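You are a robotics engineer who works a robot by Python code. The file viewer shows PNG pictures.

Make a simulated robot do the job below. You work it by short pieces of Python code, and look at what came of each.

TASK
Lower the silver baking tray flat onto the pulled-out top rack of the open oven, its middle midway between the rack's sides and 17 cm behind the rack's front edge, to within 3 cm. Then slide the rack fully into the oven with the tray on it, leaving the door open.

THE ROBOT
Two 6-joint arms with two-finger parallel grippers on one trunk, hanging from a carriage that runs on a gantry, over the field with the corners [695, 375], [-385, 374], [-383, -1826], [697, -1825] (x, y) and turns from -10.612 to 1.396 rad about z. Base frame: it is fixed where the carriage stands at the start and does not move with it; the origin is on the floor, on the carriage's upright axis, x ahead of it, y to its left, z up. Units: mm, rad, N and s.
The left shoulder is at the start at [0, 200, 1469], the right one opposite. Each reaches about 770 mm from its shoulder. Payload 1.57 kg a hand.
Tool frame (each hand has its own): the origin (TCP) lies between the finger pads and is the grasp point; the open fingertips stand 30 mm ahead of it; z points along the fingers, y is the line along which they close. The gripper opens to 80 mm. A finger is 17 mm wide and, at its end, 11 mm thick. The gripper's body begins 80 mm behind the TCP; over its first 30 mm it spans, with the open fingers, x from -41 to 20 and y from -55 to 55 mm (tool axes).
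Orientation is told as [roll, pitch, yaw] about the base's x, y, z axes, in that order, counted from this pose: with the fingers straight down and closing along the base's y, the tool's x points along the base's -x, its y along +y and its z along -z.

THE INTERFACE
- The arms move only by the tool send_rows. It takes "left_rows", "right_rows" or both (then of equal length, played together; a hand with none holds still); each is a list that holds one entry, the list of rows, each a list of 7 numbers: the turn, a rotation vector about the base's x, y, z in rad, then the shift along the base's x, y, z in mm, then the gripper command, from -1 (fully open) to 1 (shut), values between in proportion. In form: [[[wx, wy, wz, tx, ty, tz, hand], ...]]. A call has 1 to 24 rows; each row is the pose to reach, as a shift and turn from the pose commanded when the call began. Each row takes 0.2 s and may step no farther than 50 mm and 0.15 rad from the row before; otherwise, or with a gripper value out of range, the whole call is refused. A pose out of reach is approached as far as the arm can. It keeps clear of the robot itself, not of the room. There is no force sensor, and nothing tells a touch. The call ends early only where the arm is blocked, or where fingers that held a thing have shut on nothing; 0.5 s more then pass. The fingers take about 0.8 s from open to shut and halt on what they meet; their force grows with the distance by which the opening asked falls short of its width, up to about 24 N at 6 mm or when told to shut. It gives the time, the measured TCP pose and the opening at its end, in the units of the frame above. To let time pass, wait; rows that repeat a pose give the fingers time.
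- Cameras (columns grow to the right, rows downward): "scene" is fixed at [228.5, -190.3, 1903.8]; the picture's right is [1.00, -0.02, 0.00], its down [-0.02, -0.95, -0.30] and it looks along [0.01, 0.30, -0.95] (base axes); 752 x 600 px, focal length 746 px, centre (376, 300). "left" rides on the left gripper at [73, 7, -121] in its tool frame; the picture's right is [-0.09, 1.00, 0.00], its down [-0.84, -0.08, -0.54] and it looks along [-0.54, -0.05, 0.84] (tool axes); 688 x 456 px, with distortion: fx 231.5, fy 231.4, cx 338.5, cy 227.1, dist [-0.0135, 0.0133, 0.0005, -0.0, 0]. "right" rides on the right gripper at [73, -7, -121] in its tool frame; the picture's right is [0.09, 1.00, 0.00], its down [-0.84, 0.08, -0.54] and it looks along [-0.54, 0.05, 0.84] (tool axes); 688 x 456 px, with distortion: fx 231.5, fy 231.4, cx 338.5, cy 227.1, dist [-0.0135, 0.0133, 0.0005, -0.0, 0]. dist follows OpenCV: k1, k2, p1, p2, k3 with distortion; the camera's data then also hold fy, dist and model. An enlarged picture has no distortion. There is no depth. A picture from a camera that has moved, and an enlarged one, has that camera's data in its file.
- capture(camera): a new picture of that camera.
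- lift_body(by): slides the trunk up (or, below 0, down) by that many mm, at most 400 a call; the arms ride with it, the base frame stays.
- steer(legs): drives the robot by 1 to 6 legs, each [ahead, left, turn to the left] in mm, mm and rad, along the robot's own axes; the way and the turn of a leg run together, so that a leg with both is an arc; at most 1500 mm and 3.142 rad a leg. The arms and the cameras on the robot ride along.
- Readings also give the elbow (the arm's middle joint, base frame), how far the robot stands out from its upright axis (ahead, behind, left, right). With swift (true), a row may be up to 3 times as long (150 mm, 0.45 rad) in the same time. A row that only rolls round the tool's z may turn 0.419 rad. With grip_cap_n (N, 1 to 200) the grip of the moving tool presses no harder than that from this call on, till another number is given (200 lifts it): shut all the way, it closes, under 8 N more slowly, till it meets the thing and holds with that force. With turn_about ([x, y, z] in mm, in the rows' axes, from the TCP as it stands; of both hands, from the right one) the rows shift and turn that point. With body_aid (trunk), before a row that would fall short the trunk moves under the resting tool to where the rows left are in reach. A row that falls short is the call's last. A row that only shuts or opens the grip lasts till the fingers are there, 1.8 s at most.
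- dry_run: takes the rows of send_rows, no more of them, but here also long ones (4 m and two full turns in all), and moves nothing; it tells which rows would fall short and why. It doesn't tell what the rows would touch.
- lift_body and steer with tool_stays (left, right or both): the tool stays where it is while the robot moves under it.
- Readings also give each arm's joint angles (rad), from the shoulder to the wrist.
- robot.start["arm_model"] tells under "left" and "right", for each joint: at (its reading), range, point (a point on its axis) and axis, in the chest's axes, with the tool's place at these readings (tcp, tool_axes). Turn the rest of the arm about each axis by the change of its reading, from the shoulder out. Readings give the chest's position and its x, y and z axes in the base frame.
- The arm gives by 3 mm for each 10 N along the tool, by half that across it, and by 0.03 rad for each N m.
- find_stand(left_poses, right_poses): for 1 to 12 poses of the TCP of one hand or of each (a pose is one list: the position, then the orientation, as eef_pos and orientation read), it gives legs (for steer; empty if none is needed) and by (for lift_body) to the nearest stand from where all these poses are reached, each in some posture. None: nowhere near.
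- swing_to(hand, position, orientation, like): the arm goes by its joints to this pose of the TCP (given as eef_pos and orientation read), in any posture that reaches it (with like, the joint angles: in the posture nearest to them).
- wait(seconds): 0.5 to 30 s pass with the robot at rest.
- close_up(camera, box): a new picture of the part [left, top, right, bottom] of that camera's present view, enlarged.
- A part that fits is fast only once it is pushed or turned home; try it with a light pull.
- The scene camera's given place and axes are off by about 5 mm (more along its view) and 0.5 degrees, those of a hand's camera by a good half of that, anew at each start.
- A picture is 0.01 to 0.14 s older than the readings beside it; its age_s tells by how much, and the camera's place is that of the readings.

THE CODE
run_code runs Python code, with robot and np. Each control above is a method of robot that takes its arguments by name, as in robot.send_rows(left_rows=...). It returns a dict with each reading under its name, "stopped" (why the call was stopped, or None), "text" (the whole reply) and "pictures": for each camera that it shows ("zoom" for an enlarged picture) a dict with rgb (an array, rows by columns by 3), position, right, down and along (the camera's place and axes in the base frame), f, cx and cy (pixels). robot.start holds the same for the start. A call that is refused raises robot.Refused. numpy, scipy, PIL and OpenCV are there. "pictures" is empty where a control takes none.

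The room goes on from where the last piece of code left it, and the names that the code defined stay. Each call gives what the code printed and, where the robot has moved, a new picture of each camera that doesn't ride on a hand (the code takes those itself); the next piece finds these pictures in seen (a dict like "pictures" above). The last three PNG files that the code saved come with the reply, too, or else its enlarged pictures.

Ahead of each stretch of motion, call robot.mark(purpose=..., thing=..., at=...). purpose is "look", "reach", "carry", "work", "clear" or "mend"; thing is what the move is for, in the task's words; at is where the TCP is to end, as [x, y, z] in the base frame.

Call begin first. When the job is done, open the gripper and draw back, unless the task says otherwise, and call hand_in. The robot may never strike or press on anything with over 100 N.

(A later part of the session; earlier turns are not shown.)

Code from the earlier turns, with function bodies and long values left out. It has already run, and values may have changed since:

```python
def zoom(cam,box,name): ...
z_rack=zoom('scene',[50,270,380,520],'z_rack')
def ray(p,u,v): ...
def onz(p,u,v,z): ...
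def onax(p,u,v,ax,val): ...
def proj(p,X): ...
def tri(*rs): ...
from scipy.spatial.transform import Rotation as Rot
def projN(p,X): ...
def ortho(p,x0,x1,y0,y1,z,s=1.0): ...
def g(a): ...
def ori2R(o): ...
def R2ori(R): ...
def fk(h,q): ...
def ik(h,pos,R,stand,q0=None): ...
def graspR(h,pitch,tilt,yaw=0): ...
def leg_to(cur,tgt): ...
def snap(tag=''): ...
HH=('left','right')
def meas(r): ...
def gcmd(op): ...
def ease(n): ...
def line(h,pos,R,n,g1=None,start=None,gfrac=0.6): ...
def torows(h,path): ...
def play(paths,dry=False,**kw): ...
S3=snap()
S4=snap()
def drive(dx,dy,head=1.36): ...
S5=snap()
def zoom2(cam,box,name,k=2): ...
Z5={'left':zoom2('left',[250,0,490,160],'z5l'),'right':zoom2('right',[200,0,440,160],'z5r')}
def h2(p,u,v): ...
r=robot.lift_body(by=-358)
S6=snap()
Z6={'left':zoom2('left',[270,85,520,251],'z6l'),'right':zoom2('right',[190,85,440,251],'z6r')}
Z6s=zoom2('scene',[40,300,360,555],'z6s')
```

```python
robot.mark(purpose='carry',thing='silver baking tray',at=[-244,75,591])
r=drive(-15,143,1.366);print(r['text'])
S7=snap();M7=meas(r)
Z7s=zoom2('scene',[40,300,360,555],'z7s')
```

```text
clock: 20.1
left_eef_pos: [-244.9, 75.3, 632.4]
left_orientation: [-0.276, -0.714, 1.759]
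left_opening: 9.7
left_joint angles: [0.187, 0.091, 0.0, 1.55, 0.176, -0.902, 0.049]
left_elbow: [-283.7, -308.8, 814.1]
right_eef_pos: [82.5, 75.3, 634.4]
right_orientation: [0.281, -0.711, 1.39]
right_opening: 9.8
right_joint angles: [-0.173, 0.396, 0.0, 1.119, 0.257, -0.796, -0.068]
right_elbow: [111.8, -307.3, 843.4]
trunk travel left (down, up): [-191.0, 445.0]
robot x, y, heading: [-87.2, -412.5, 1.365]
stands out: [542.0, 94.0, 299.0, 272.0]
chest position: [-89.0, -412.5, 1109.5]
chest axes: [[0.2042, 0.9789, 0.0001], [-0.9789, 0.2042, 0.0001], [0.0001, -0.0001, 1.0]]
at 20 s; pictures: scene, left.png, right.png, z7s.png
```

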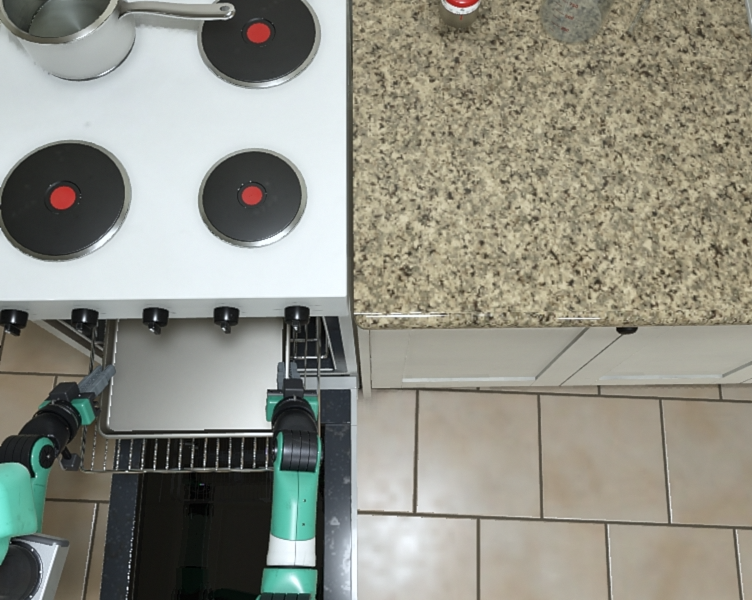

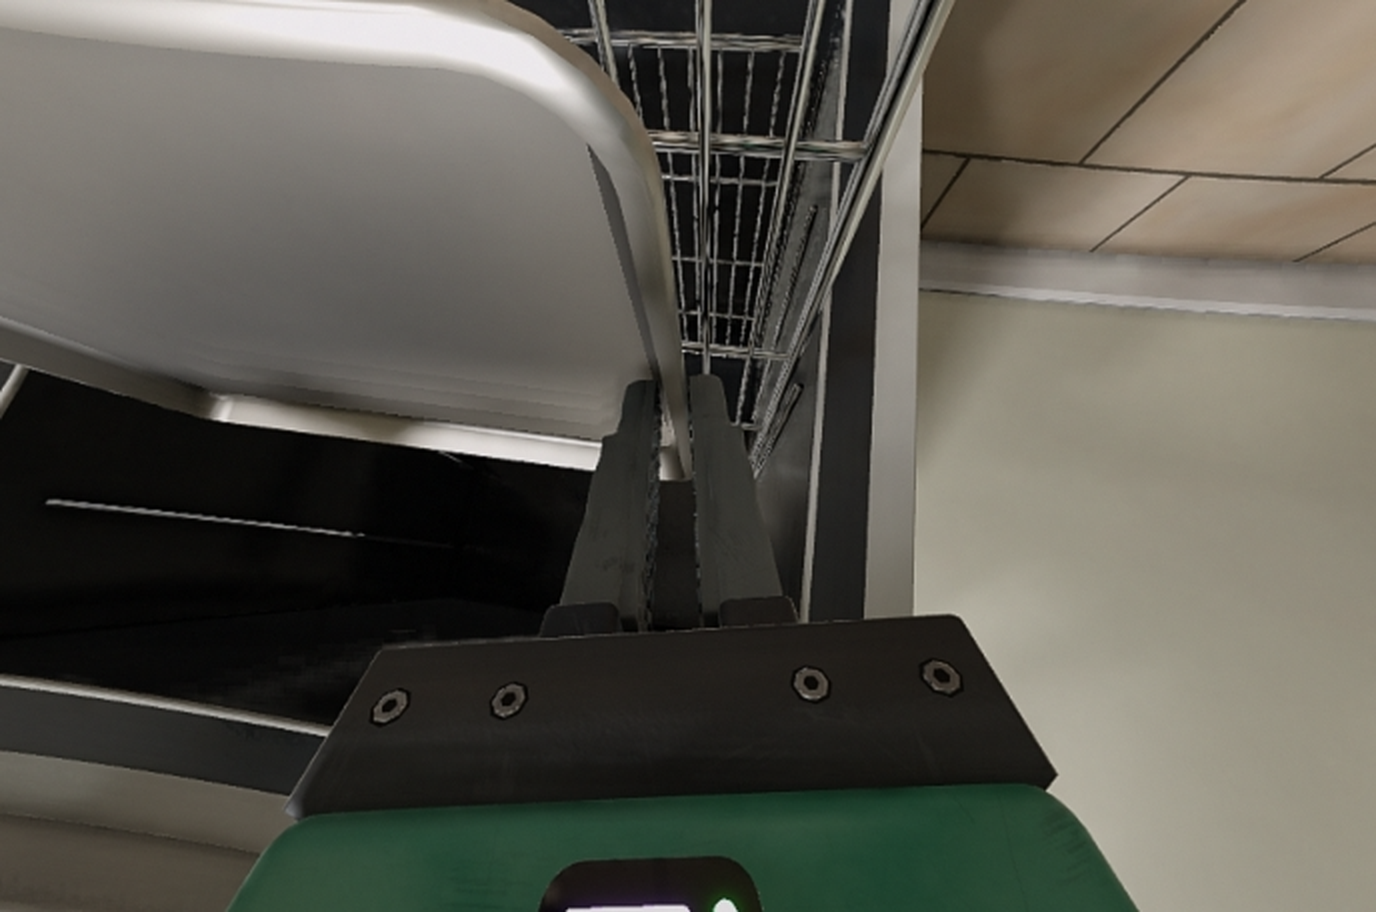

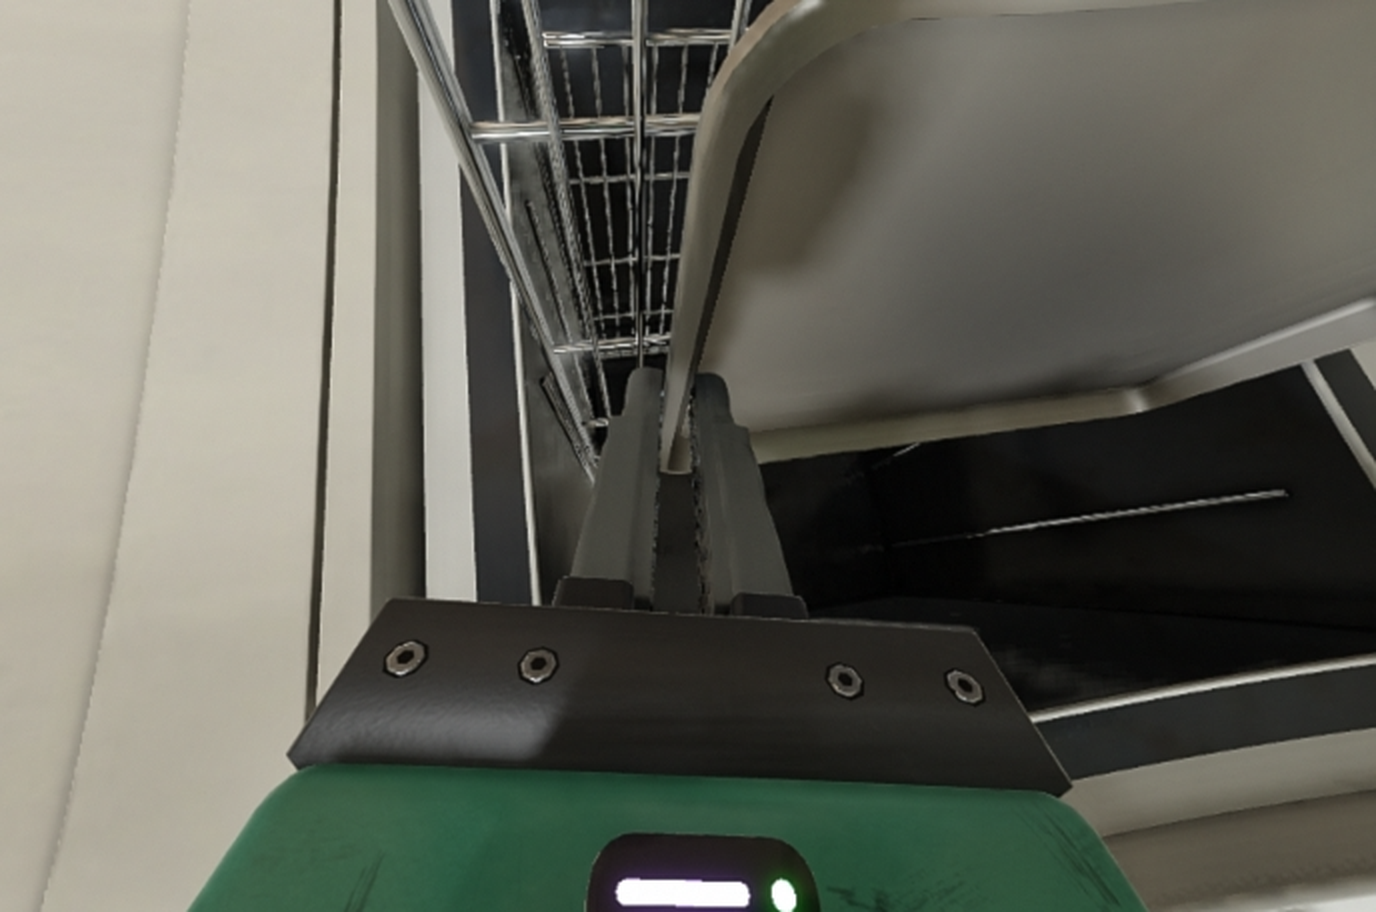

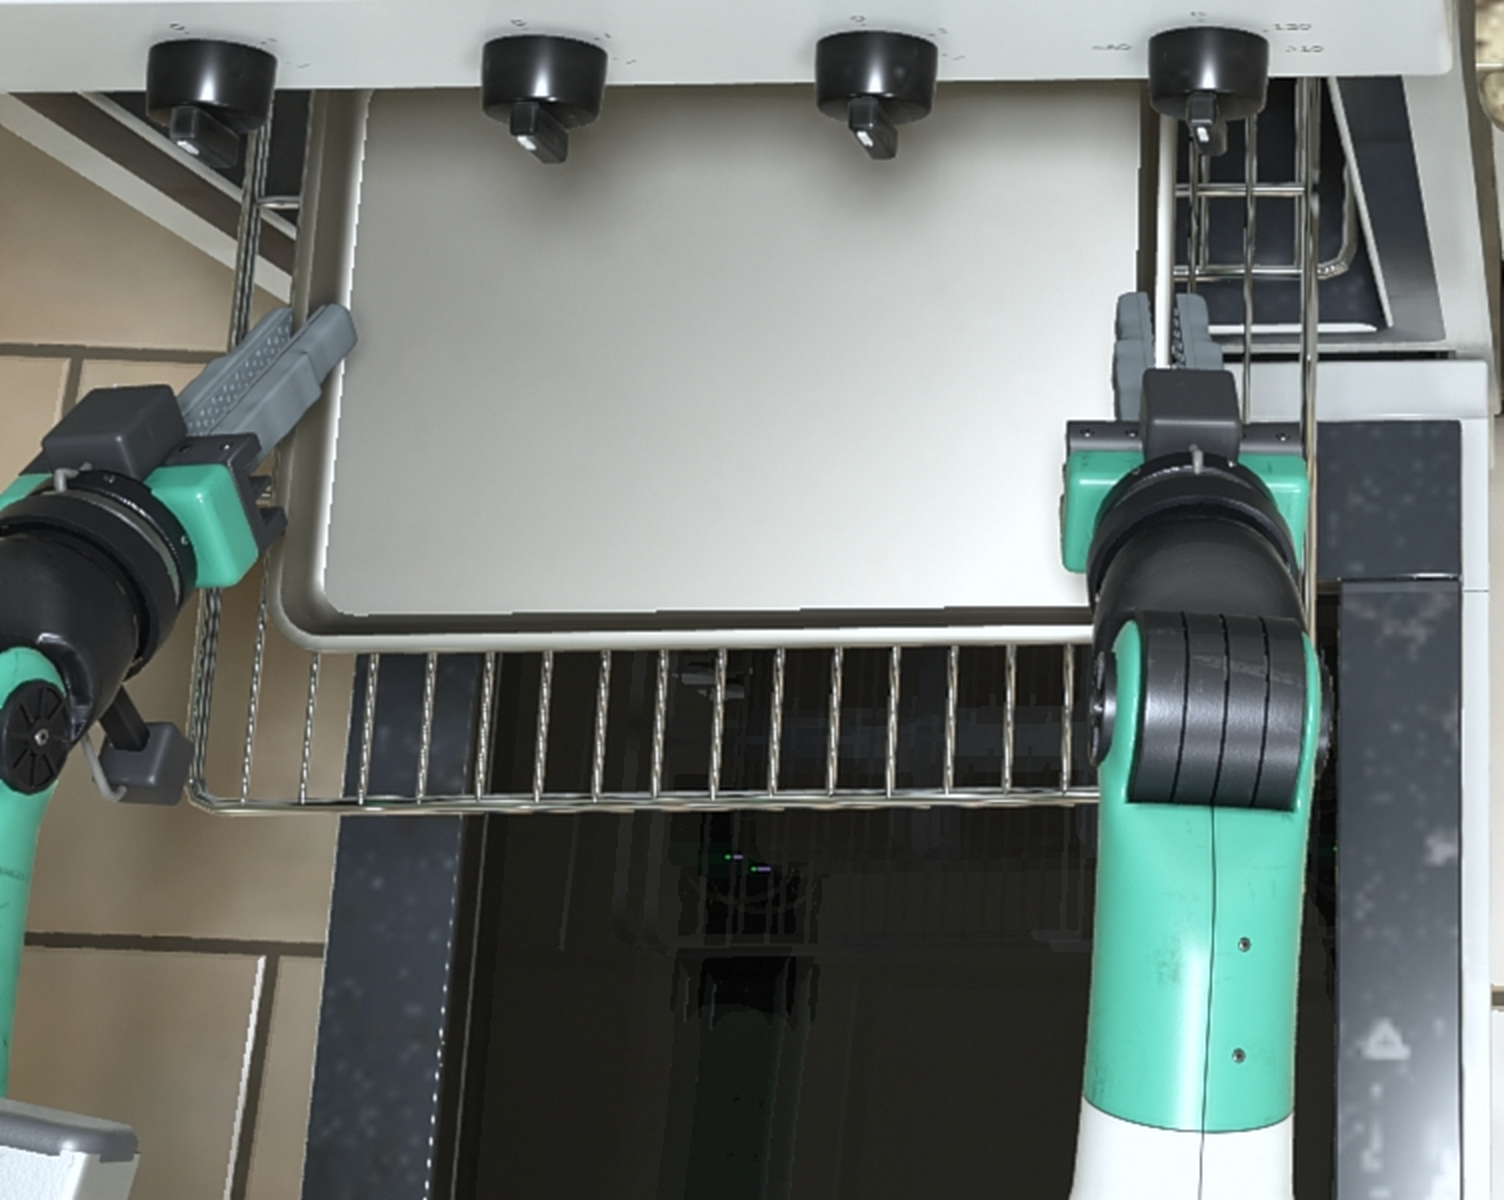

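```python
print('bar1 L',tri(h2(S7['left'],866,152),h2(Z6['left'],750,576)))
print('bar1 R',tri(h2(S7['right'],473,132),h2(Z6['right'],584,537)))
print('bar2 L',tri(h2(S7['left'],787,357),h2(Z6['left'],660,737),h2(Z5['left'],893,277)))
print('bar2 R',tri(h2(S7['right'],554,351),h2(Z5['right'],479,271)))
print('lower front',onz(S7['left'],350,40/2,308),onz(S7['right'],300,39/2,308))
print('scene: tray',[onz(Z7s,u/2,v/2,615) for u,v in [(298,200),(1176,220),(360,654),(1080,643)]])
print('scene: rack front',onz(Z7s,350,811/2,556))
for h in HH: print(S7[h]['position'])
```

```text
bar1 L (array([-287.979,   42.142,  554.851]), [0.6, 0.6])
bar1 R (array([128.137,  39.971, 554.35 ]), [0.2, 0.2])
bar2 L (array([-286.231,  155.511,  557.034]), [1.9, 1.3, 0.6])
bar2 R (array([129.194, 155.51 , 556.966]), [0.8, 0.8])
lower front [-206.831  178.918  308.   ] [ 81.049 179.069 308.   ]
scene: tray [array([-251.008,  147.597,  615.   ]), array([ 81.624, 134.116, 615.   ]), array([-212.538,  -23.401,  615.   ]), array([ 49.446, -23.911, 615.   ])]
scene: rack front [-99.87  -76.464 556.   ]
[-259.3  -60.4  672.4]
[ 98.9 -58.5 674.3]
at 20 s; pictures: none, as the robot has not moved
```

```python
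cmd=meas(r)
dn={h:cmd[h][0]+np.array([1.7,-1.5,-42.5]) for h in HH}
paths={h:line(h,dn[h],cmd[h][1],6) for h in HH}
robot.mark(purpose='carry',thing='silver baking tray',at=[float(v) for v in dn['left']])
r=play(paths)
S8=snap();M8=meas(r)
for h in HH: print(S8[h]['position'])
```

```text
clock: 21.6
left_eef_pos: [-244.5, 75.9, 594.2]
left_orientation: [-0.281, -0.718, 1.764]
left_opening: 9.7
left_joint angles: [0.183, 0.106, 0.0, 1.361, 0.204, -0.73, 0.01]
left_elbow: [-283.2, -307.4, 815.0]
right_eef_pos: [86.1, 79.1, 598.2]
right_orientation: [0.285, -0.719, 1.389]
right_opening: 9.8
right_joint angles: [-0.168, 0.449, 0.0, 0.86, 0.344, -0.592, -0.18]
right_elbow: [114.4, -295.6, 853.5]
left joints allow a turn about the tool's z of: [2.967, -2.967]
right joints allow a turn about the tool's z of: [3.142, -2.793]
trunk travel left (down, up): [-191.0, 445.0]
robot x, y, heading: [-87.3, -412.0, 1.365]
stands out: [544.0, 94.0, 297.0, 272.0]
chest position: [-88.3, -412.9, 1111.8]
chest axes: [[0.2042, 0.9789, 0.0007], [-0.9789, 0.2042, 0.0002], [0.0, -0.0007, 1.0]]
left meas-cmd [-1.3  2.1  4.3] [ 0.005 -0.003  0.002]
right meas-cmd [1.9 5.3 6.3] [0.008 0.002 0.002]
[-258.4  -60.4  632.8]
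[100.  -57.4 635.5]
at 22 s; pictures: scene, left.png, right.png
```

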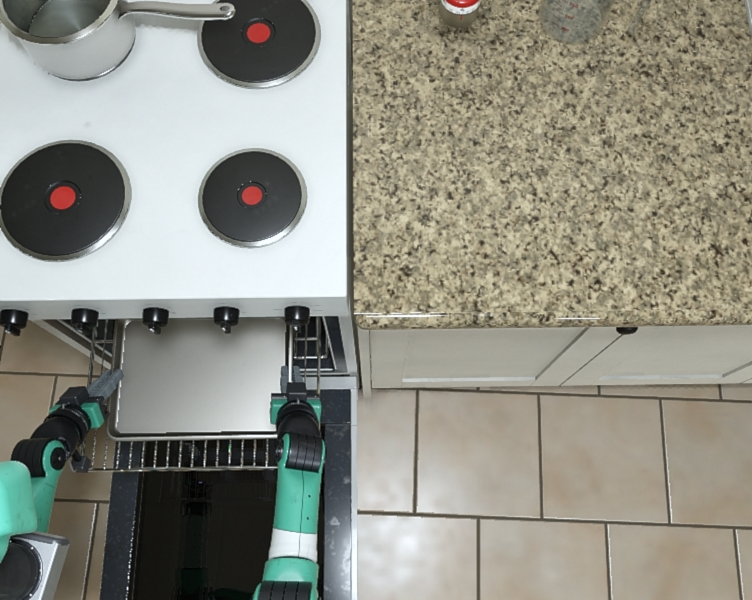

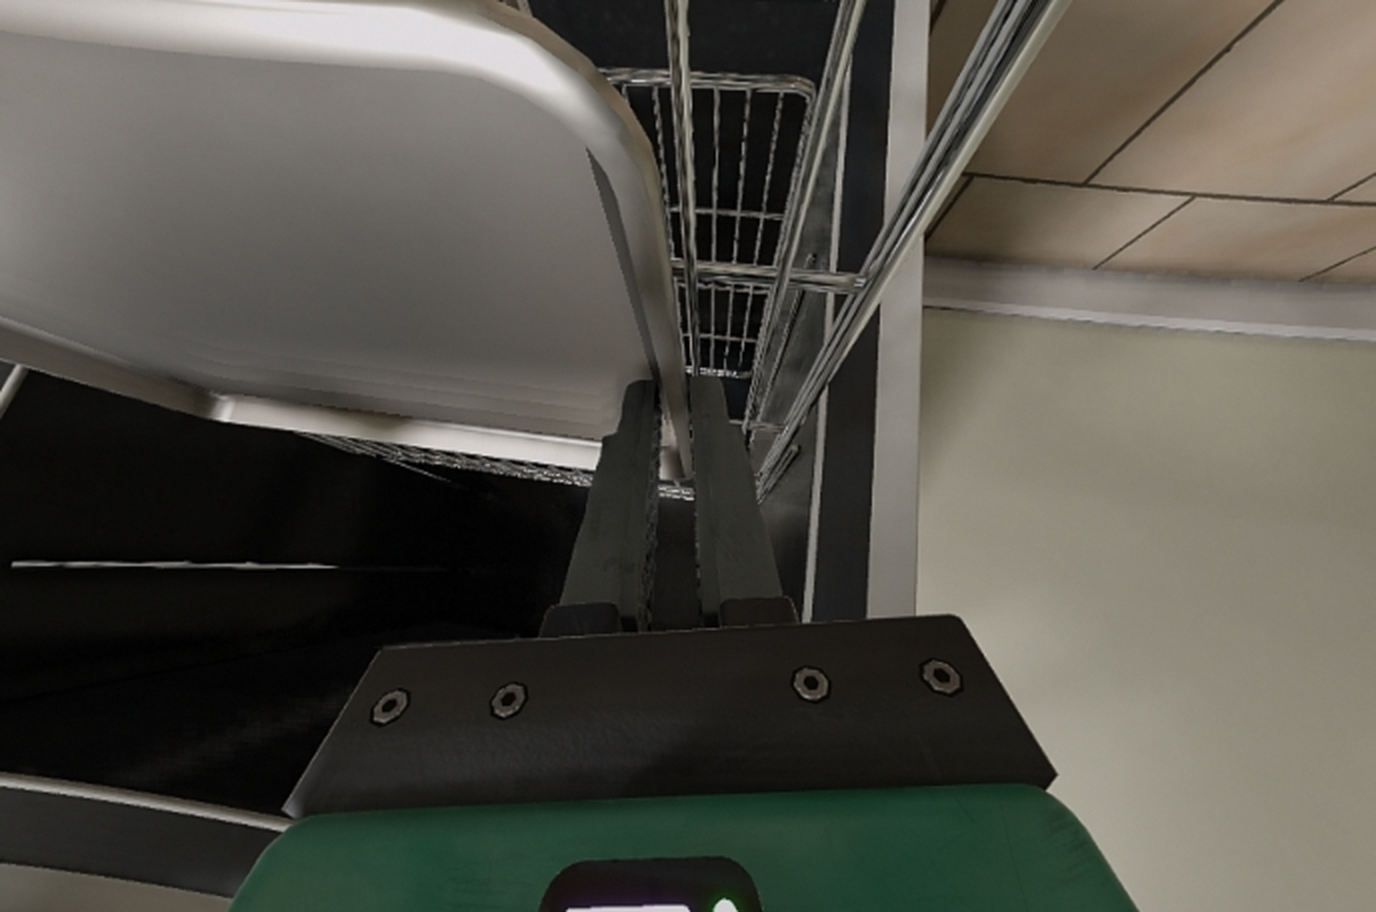

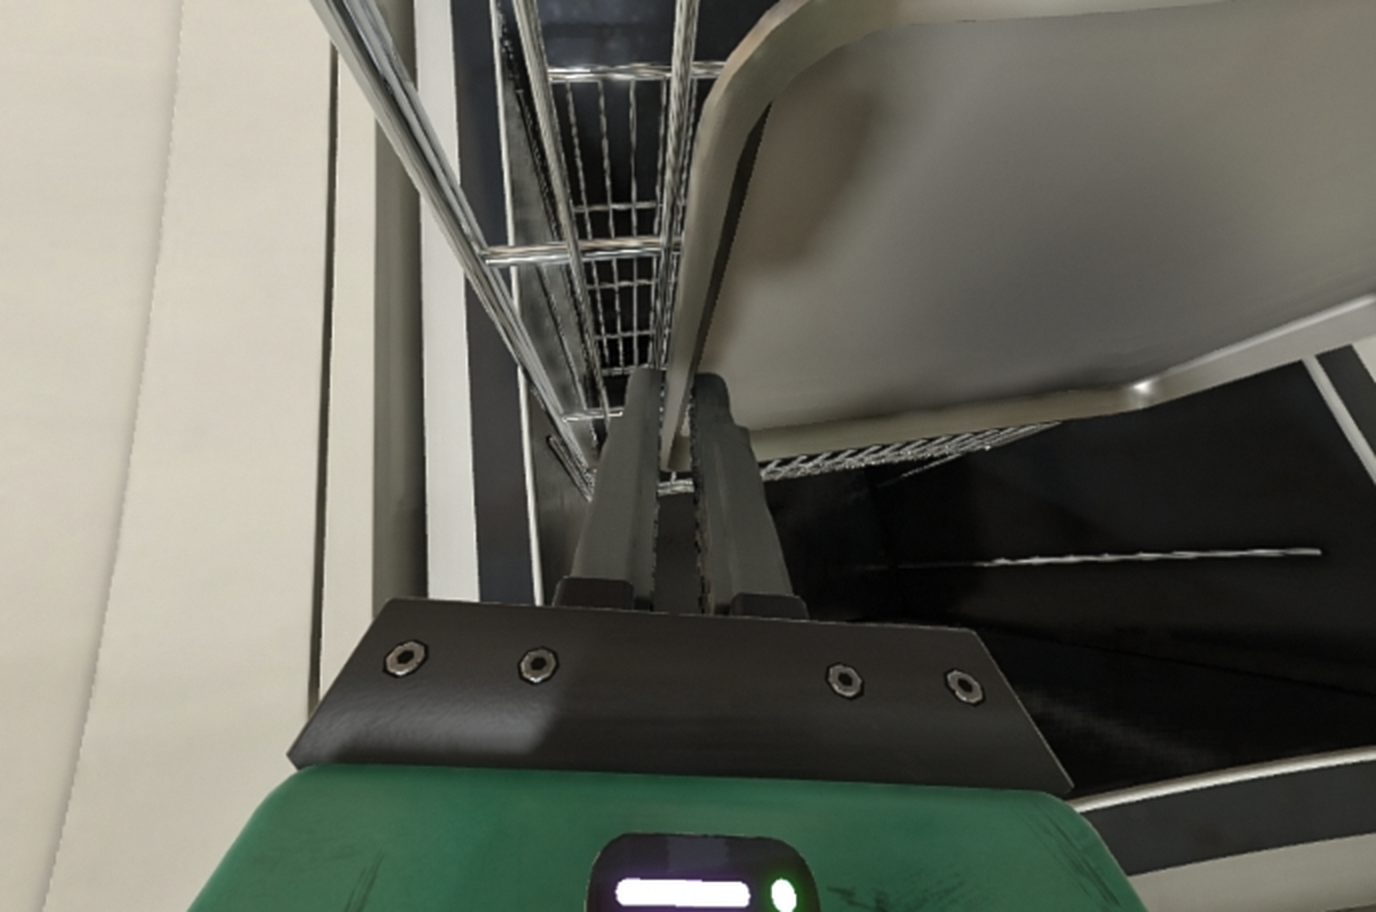

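```python
st=[-88.5,-412.7,1110.5,1.365]
def pushR(pitch,yaw): return graspR('left',pitch,0,np.radians(yaw))
for h,x,yaws in (('left',-90,(-15,-25)),('right',-70,(15,22))):
  for d in (100,140,175):
    for pit in (60,70):
      for yaw in yaws:
        R=pushR(pit,yaw);q=None;Q=[];E=[]
        for y in np.linspace(-110,195,8):
            q,e,el,wr=ik(h,np.array([x,y,556])-30*R[:,2],R,[st[0],st[1],st[2]-d,st[3]],q);Q.append(q.copy());E.append(e)
        Q=np.array(Q)
        print(h,d,pit,yaw,'err',max(E),'first',Q[0].round(2),'last',Q[-1].round(2),'j6',Q[:,5].min().round(2),Q[:,5].max().round(2))
```

```text
left 100 60 -15 err 8.1 first [-0.97 -0.43  0.    1.97 -0.95 -0.96  1.23] last [-0.16  0.4   0.    1.05 -0.23 -0.41  0.27] j6 -0.96 -0.41
left 100 60 -25 err 0.0 first [-0.81 -0.5   0.    2.02 -0.8  -0.73  0.97] last [-0.06  0.41  0.    1.04  0.36 -0.43 -0.41] j6 -0.73 -0.43
left 100 70 -15 err 7.6 first [-1.08 -0.43  0.    1.81 -1.27 -0.96  1.57] last [-0.17  0.38  0.    0.9  -1.04 -0.12  1.08] j6 -0.96 -0.12
left 100 70 -25 err 0.0 first [-0.91 -0.51  0.    1.85 -1.3  -0.66  1.5 ] last [-0.05  0.39  0.    0.89  1.22 -0.18 -1.28] j6 -0.66 -0.18
left 140 60 -15 err 16.6 first [-0.91 -0.47  0.    2.14 -0.85 -0.96  1.06] last [-0.16  0.38  0.    1.26 -0.16 -0.6   0.19] j6 -0.96 -0.6
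left 140 60 -25 err 0.0 first [-0.81 -0.51  0.    2.2  -0.69 -0.85  0.82] last [-0.06  0.38  0.    1.25  0.26 -0.61 -0.3 ] j6 -0.85 -0.61
left 140 70 -15 err 11.9 first [-1.04 -0.47  0.    2.   -1.18 -0.96  1.39] last [-0.17  0.33  0.    1.17 -0.37 -0.3   0.4 ] j6 -0.96 -0.3
left 140 70 -25 err 0.0 first [-0.91 -0.55  0.    2.04 -1.12 -0.72  1.27] last [-0.05  0.33  0.    1.16  0.55 -0.32 -0.59] j6 -0.72 -0.32
left 175 60 -15 err 24.8 first [-0.86 -0.5   0.    2.27 -0.77 -0.96  0.93] last [-0.16  0.38  0.    1.41 -0.14 -0.75  0.15] j6 -0.96 -0.75
left 175 60 -25 err 0.6 first [-0.81 -0.51  0.    2.34 -0.61 -0.96  0.7 ] last [-0.06  0.38  0.    1.4   0.21 -0.75 -0.24] j6 -0.96 -0.75
left 175 70 -15 err 16.5 first [-1.01 -0.5   0.    2.15 -1.09 -0.96  1.24] last [-0.17  0.31  0.    1.35 -0.25 -0.45  0.26] j6 -0.96 -0.45
left 175 70 -25 err 0.0 first [-0.91 -0.56  0.    2.2  -0.99 -0.79  1.1 ] last [-0.05  0.31  0.    1.34  0.38 -0.46 -0.4 ] j6 -0.79 -0.46
right 100 60 15 err 15.1 first [-0.95 -0.3   0.    1.9  -0.66 -0.71  0.79] last [-0.47  0.84  0.    0.25 -0.11 -0.05  0.11] j6 -0.71 -0.05
right 100 60 22 err 16.7 first [-0.8  -0.33  0.    1.92 -0.34 -0.57  0.4 ] last [-0.42  0.84  0.    0.25  1.17 -0.15 -1.25] j6 -0.57 -0.15
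right 100 70 15 err 24.3 first [-1.   -0.33  0.    1.74 -1.16 -0.55  1.29] last [-0.49  0.76  0.    0.29 -2.86 -0.14  2.87] j6 -0.55 -0.1
right 100 70 22 err 25.4 first [-0.83 -0.36  0.    1.77 -0.88 -0.29  0.94] last [-0.42  0.77  0.    0.25  2.38 -0.21 -2.45] j6 -0.29 -0.16
right 140 60 15 err 0.0 first [-0.95 -0.31  0.    2.07 -0.56 -0.85  0.65] last [-0.47  0.75  0.    0.58 -0.02 -0.28  0.02] j6 -0.85 -0.28
right 140 60 22 err 0.0 first [-0.8  -0.34  0.    2.09 -0.28 -0.73  0.31] last [-0.42  0.77  0.    0.54  0.52 -0.31 -0.59] j6 -0.74 -0.31
right 140 70 15 err 0.3 first [-1.   -0.36  0.    1.94 -0.94 -0.63  1.04] last [-0.47  0.81  0.    0.25  0.04  0.16 -0.04] j6 -0.63 0.16
right 140 70 22 err 2.1 first [-0.83 -0.39  0.    1.96 -0.58 -0.41  0.63] last [-0.41  0.82  0.    0.25  2.27 -0.22 -2.35] j6 -0.41 -0.22
right 175 60 15 err 2.1 first [-0.94 -0.3   0.    2.2  -0.5  -0.96  0.55] last [-0.47  0.68  0.    0.87 -0.01 -0.5   0.01] j6 -0.96 -0.5
right 175 60 22 err 0.0 first [-0.8  -0.33  0.    2.23 -0.24 -0.88  0.26] last [-0.42  0.7   0.    0.84  0.31 -0.52 -0.36] j6 -0.89 -0.52
right 175 70 15 err 0.0 first [-1.   -0.37  0.    2.09 -0.81 -0.73  0.86] last [-0.47  0.63  0.    0.8  -0.03 -0.21  0.03] j6 -0.73 -0.21
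right 175 70 22 err 0.0 first [-0.83 -0.4   0.    2.11 -0.45 -0.54  0.47] last [-0.41  0.64  0.    0.77  0.72 -0.26 -0.77] j6 -0.54 -0.26
at 22 s; pictures: none, as the robot has not moved
```

```python
def bez(P,s): 
    P=[np.array(p,float) for p in P];return (1-s)**3*P[0]+3*s*(1-s)**2*P[1]+3*s*s*(1-s)*P[2]+s**3*P[3]
def sm(x): x=np.clip(x,0,1);return x*x*(3-2*x)
D=110
RP0=pushR(60,-25);RP1=pushR(60,-18)
end={'left':(np.array([-95,-112,559+D])-30*RP0[:,2],RP0),'right':(np.array([140.,-140,665]),pushR(55,-6))}
paths={};n=10
for h in HH:
    sg=-1 if h=='left' else 1
    p0=cmd[h][0]+np.array([0,1 if h=='left' else 2.5,4 if h=='left' else 5]);Ra=cmd[h][1];p3,Rb=end[h]
    w=Rot.from_matrix(Rb@Ra.T).as_rotvec()
    B=[p0,p0+np.array([sg*14,-25,75]),p3+np.array([-55 if h=='left' else -15,70,-8]),p3]
    pa=[(p0,Ra,1.0),(p0,Ra,gcmd(26))]
    for i,s in enumerate(ease(n)):
        gq=gcmd(26) if i<4 else (1.0 if h=='left' else gcmd(26)+(-1-gcmd(26))*min(1,(i-3)/3))
        pa.append((bez(B,s),Rot.from_rotvec(w*s).as_matrix()@Ra,gq))
    paths[h]=pa;q=None
    for p,R,gq in pa:
        q,e,el,wr=ik(h,p,R,st,q);print(h,(p+30*R[:,2]).round(0),'cam',(p+R@np.array([73,0,-121])).round(0),q.round(2),e,el.round(0),round(gq,2))
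d=play(paths,dry=True)
```

```text
left [-239.   95.  572.] cam [-251.  -60.  634.] [ 0.18  0.11  0.    1.37  0.2  -0.74  0.01] 0.0 [-282. -307.  813.] 1.0
left [-239.   95.  572.] cam [-251.  -60.  634.] [ 0.18  0.11  0.    1.37  0.2  -0.74  0.01] 0.0 [-282. -307.  813.] 0.35
left [-239.   93.  578.] cam [-253.  -63.  639.] [ 0.19  0.09  0.    1.41  0.21 -0.76 -0.01] 0.0 [-283. -312.  812.] 0.35
left [-239.   85.  594.] cam [-257.  -72.  651.] [ 0.2   0.04  0.    1.52  0.23 -0.8  -0.05] 0.0 [-284. -326.  809.] 0.35
left [-233.   69.  613.] cam [-257.  -89.  664.] [ 0.19 -0.03  0.    1.66  0.25 -0.84 -0.1 ] 0.0 [-284. -349.  807.] 0.35
left [-217.   43.  631.] cam [-249. -116.  675.] [ 0.16 -0.14  0.    1.81  0.24 -0.84 -0.12] 0.0 [-284. -380.  806.] 0.35
left [-193.    9.  646.] cam [-234. -150.  682.] [ 0.06 -0.26  0.    1.94  0.2  -0.79 -0.09] 0.0 [-290. -417.  809.] 1.0
left [-164.  -28.  655.] cam [-214. -185.  684.] [-0.1  -0.38  0.    2.03  0.05 -0.71  0.04] 0.0 [-308. -448.  817.] 1.0
left [-136.  -62.  662.] cam [-194. -218.  684.] [-0.34 -0.46  0.    2.08 -0.22 -0.64  0.33] 0.0 [-338. -462.  825.] 1.0
left [-114.  -89.  666.] cam [-179. -243.  683.] [-0.57 -0.51  0.    2.09 -0.52 -0.66  0.66] 0.0 [-367. -456.  829.] 1.0
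left [-100. -106.  668.] cam [-169. -258.  682.] [-0.74 -0.52  0.    2.09 -0.7  -0.72  0.86] 0.0 [-383. -443.  831.] 1.0
left [ -95. -112.  669.] cam [-166. -264.  681.] [-0.81 -0.52  0.    2.09 -0.76 -0.75  0.92] 0.0 [-387. -437.  831.] 1.0
right [ 79.  96. 575.] cam [ 94. -59. 637.] [-0.17  0.45  0.    0.87  0.33 -0.61 -0.16] 0.0 [ 113. -293.  852.] 1.0
right [ 79.  96. 575.] cam [ 94. -59. 637.] [-0.17  0.45  0.    0.87  0.33 -0.61 -0.16] 0.0 [ 113. -293.  852.] 0.35
right [ 81.  94. 581.] cam [ 94. -61. 643.] [-0.17  0.42  0.    0.95  0.3  -0.64 -0.13] 0.0 [ 112. -300.  847.] 0.35
right [ 85.  86. 596.] cam [ 96. -71. 655.] [-0.17  0.35  0.    1.11  0.24 -0.72 -0.07] 0.0 [ 111. -319.  837.] 0.35
right [ 92.  69. 613.] cam [ 99. -89. 668.] [-0.17  0.25  0.    1.32  0.18 -0.79 -0.03] 0.0 [ 111. -345.  826.] 0.35
right [101.  42. 627.] cam [ 103. -117.  678.] [-0.17  0.13  0.    1.52  0.13 -0.85  0.  ] 0.0 [ 110. -380.  815.] 0.35
right [111.   7. 636.] cam [ 108. -154.  682.] [-0.16 -0.    0.    1.7   0.09 -0.86  0.01] 0.0 [ 108. -421.  808.] -0.1
right [121. -30. 641.] cam [ 114. -193.  681.] [-0.15 -0.14  0.    1.85  0.06 -0.82  0.01] 0.0 [ 106. -464.  806.] -0.55
right [130. -65. 643.] cam [ 119. -229.  679.] [-0.13 -0.27  0.    1.94  0.04 -0.76  0.01] 0.0 [ 103. -503.  810.] -1.0
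right [137. -93. 645.] cam [ 122. -257.  676.] [-0.11 -0.37  0.    2.    0.02 -0.69  0.  ] 0.0 [ 100. -533.  816.] -1.0
right [ 141. -110.  647.] cam [ 125. -274.  675.] [-0.1  -0.44  0.    2.03  0.01 -0.64 -0.  ] 0.0 [  97. -551.  822.] -1.0
right [ 143. -116.  648.] cam [ 125. -280.  675.] [-0.1  -0.46  0.    2.04  0.   -0.62 -0.  ] 0.0 [  96. -558.  824.] -1.0
every row is in reach
at 22 s; pictures: scene
```

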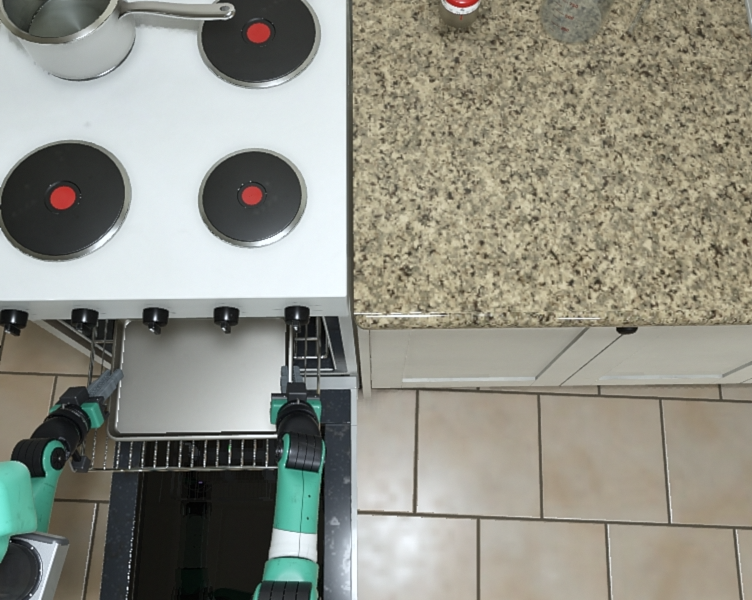

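```python
robot.mark(purpose='clear',thing='silver baking tray',at=[float(v) for v in end['left'][0]])
r=play(paths)
S9=snap();M9=meas(r)
Z9s=zoom2('scene',[40,300,360,555],'z9s')
```

```text
clock: 25.2
left_eef_pos: [-105.9, -135.0, 685.3]
left_orientation: [-0.002, -1.043, 1.143]
left_opening: 0.0
left_joint angles: [-0.805, -0.517, 0.0, 2.086, -0.756, -0.759, 0.918]
left_elbow: [-384.4, -435.7, 832.5]
right_eef_pos: [139.7, -139.4, 665.4]
right_orientation: [0.002, -0.955, 1.463]
right_opening: 79.7
right_joint angles: [-0.096, -0.454, 0.0, 2.044, 0.005, -0.634, -0.005]
right_elbow: [94.3, -558.0, 823.4]
left joints allow a turn about the tool's z of: [3.84, -2.094]
right joints allow a turn about the tool's z of: [2.967, -2.967]
trunk travel left (down, up): [-191.0, 445.0]
robot x, y, heading: [-87.3, -412.0, 1.365]
stands out: [349.0, 159.0, 354.0, 268.0]
chest position: [-89.2, -413.5, 1112.2]
chest axes: [[0.2042, 0.9789, 0.0], [-0.9789, 0.2042, 0.0], [0.0, 0.0, 1.0]]
left meas-cmd [0.08  0.547 1.3  ] [-0.004  0.001  0.007]
right meas-cmd [-0.3  0.6  0.4] [-0.005  0.002 -0.001]
at 25 s; pictures: scene, left.png, right.png, z9s.png
```

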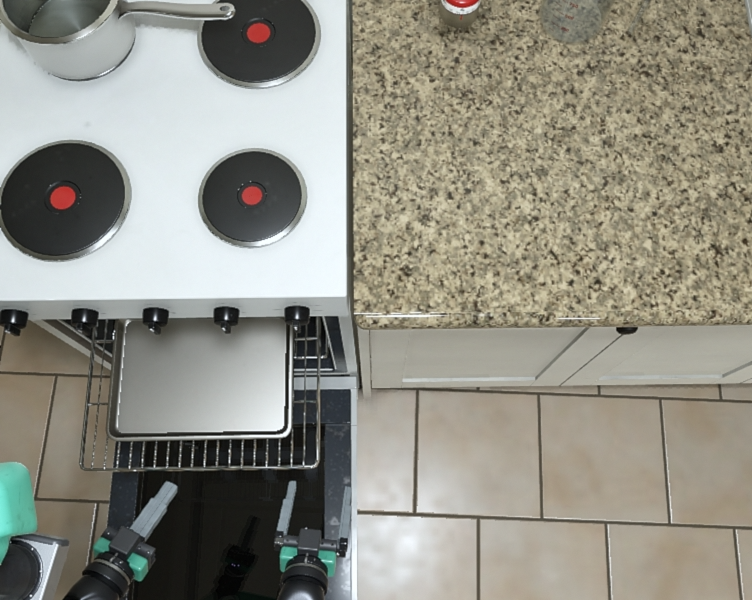

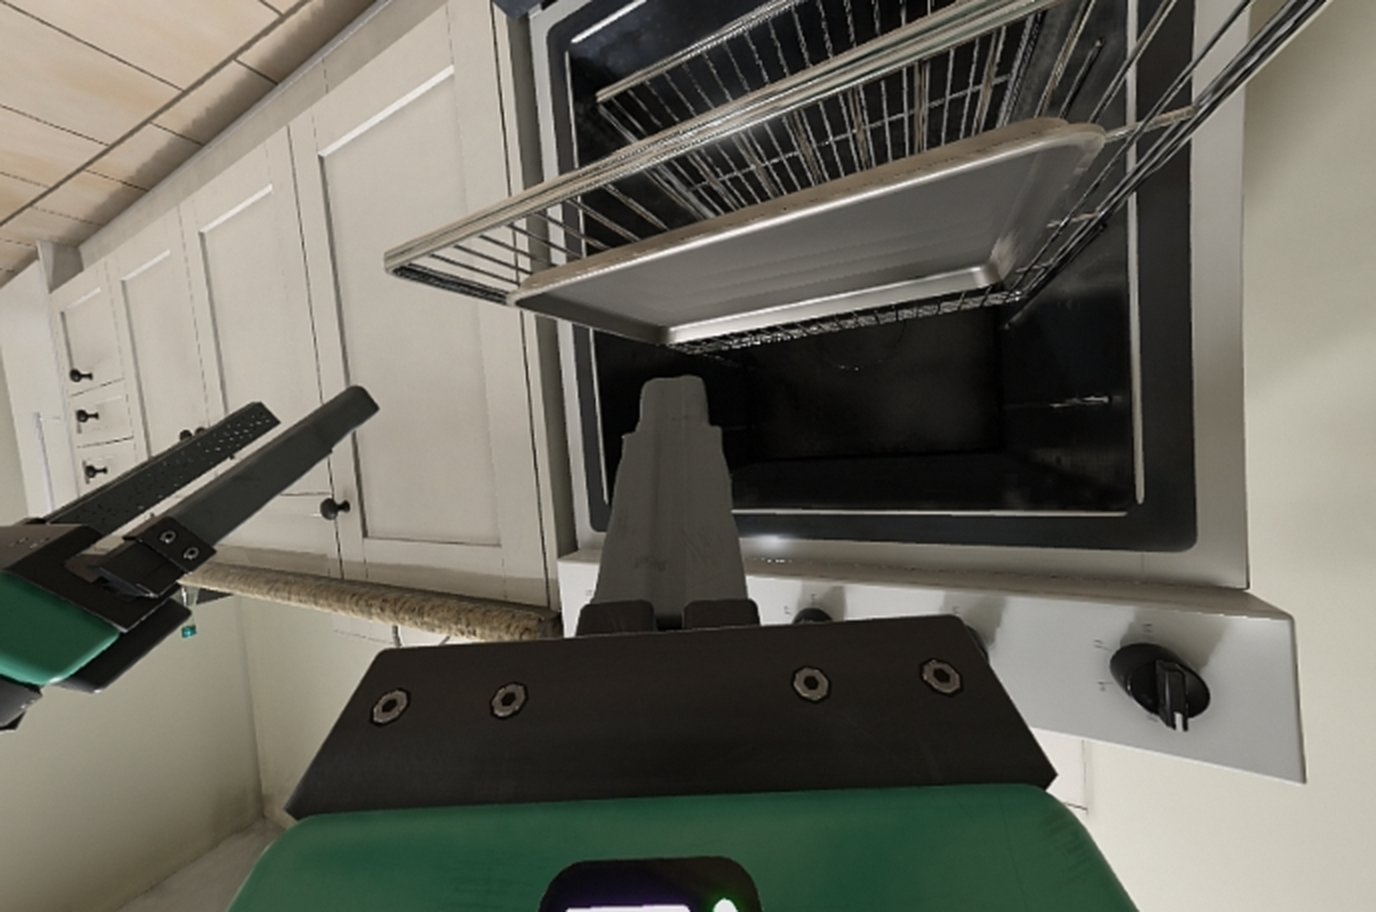

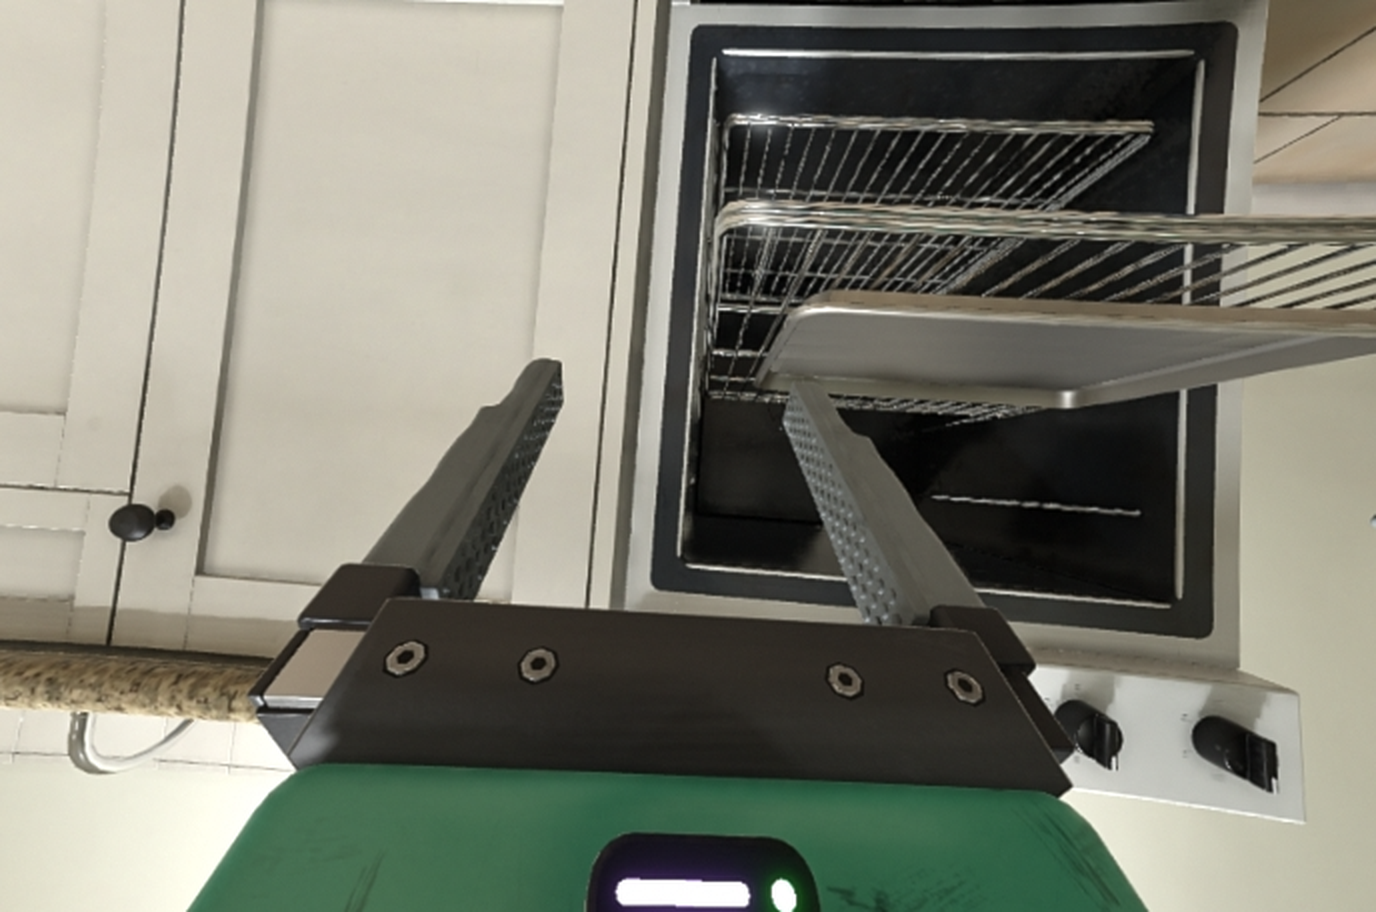

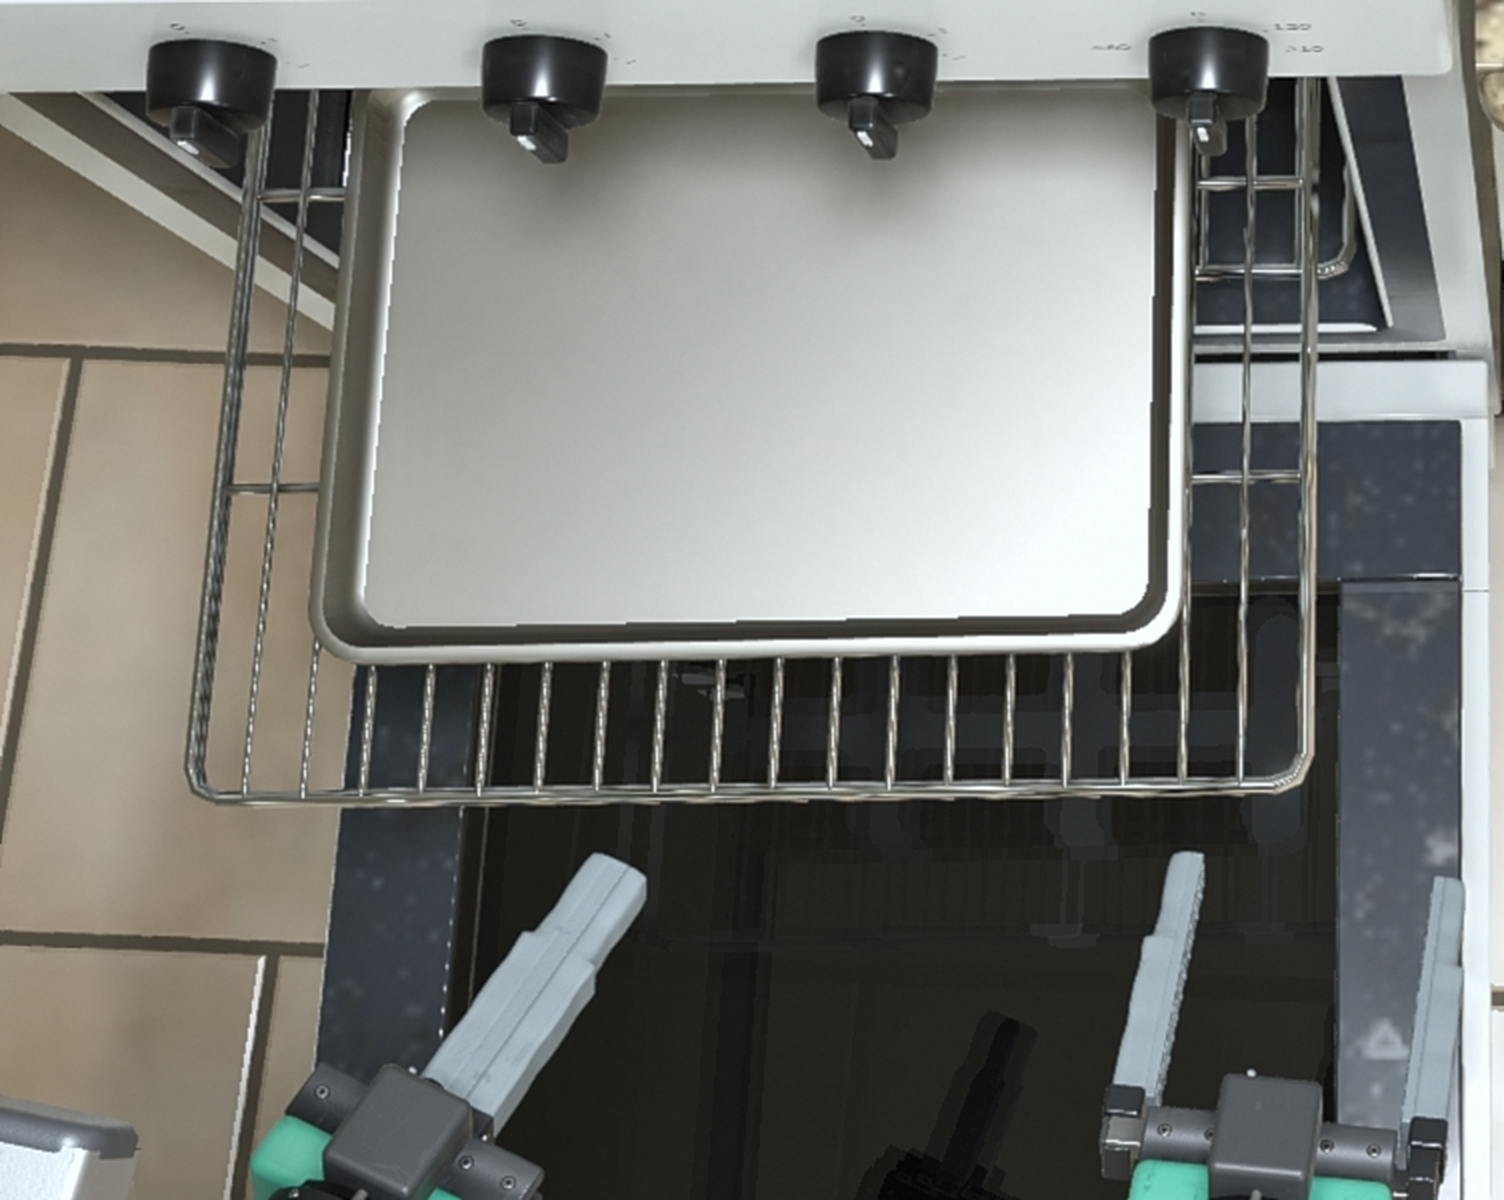

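```python
tl,tr,tf=[onz(Z9s,u/2,v/2,578) for u,v in [(320,470),(1190,470),(750,658)]]
rl,rr_,rf=[onz(Z9s,u/2,v/2,559) for u,v in [(214,470),(1317,470),(750,802)]]
print('tray x off centre',(tl[0]+tr[0])/2-(rl[0]+rr_[0])/2,'middle behind front edge',tf[1]+119.5-rf[1])
assert abs((tl[0]+tr[0])/2-(rl[0]+rr_[0])/2)<12 and abs(tf[1]+119.5-rf[1]-170)<12
robot.mark(purpose='reach',thing='top rack',at=[-106,-135,574])
r=robot.lift_body(by=-111);print(r['text'])
S10=snap();M10=meas(r)
```

```text
tray x off centre 0.3840032742768926 middle behind front edge 170.6416565041538
clock: 27.2
left_eef_pos: [-107.0, -134.6, 572.9]
left_orientation: [-0.002, -1.043, 1.143]
left_opening: 0.0
left_joint angles: [-0.801, -0.518, 0.0, 2.087, -0.752, -0.757, 0.913]
left_elbow: [-388.3, -438.6, 722.0]
right_eef_pos: [140.1, -139.9, 554.9]
right_orientation: [0.002, -0.955, 1.463]
right_opening: 79.7
right_joint angles: [-0.096, -0.456, 0.0, 2.046, 0.007, -0.635, -0.005]
right_elbow: [97.0, -555.4, 713.2]
trunk travel left (down, up): [-80.0, 556.0]
robot x, y, heading: [-87.3, -412.0, 1.365]
stands out: [349.0, 158.0, 354.0, 268.0]
chest position: [-89.5, -412.5, 1001.0]
chest axes: [[0.2042, 0.9789, 0.0], [-0.9789, 0.2042, 0.0], [0.0, 0.0, 1.0]]
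at 27 s; pictures: scene, left.png, right.png
```

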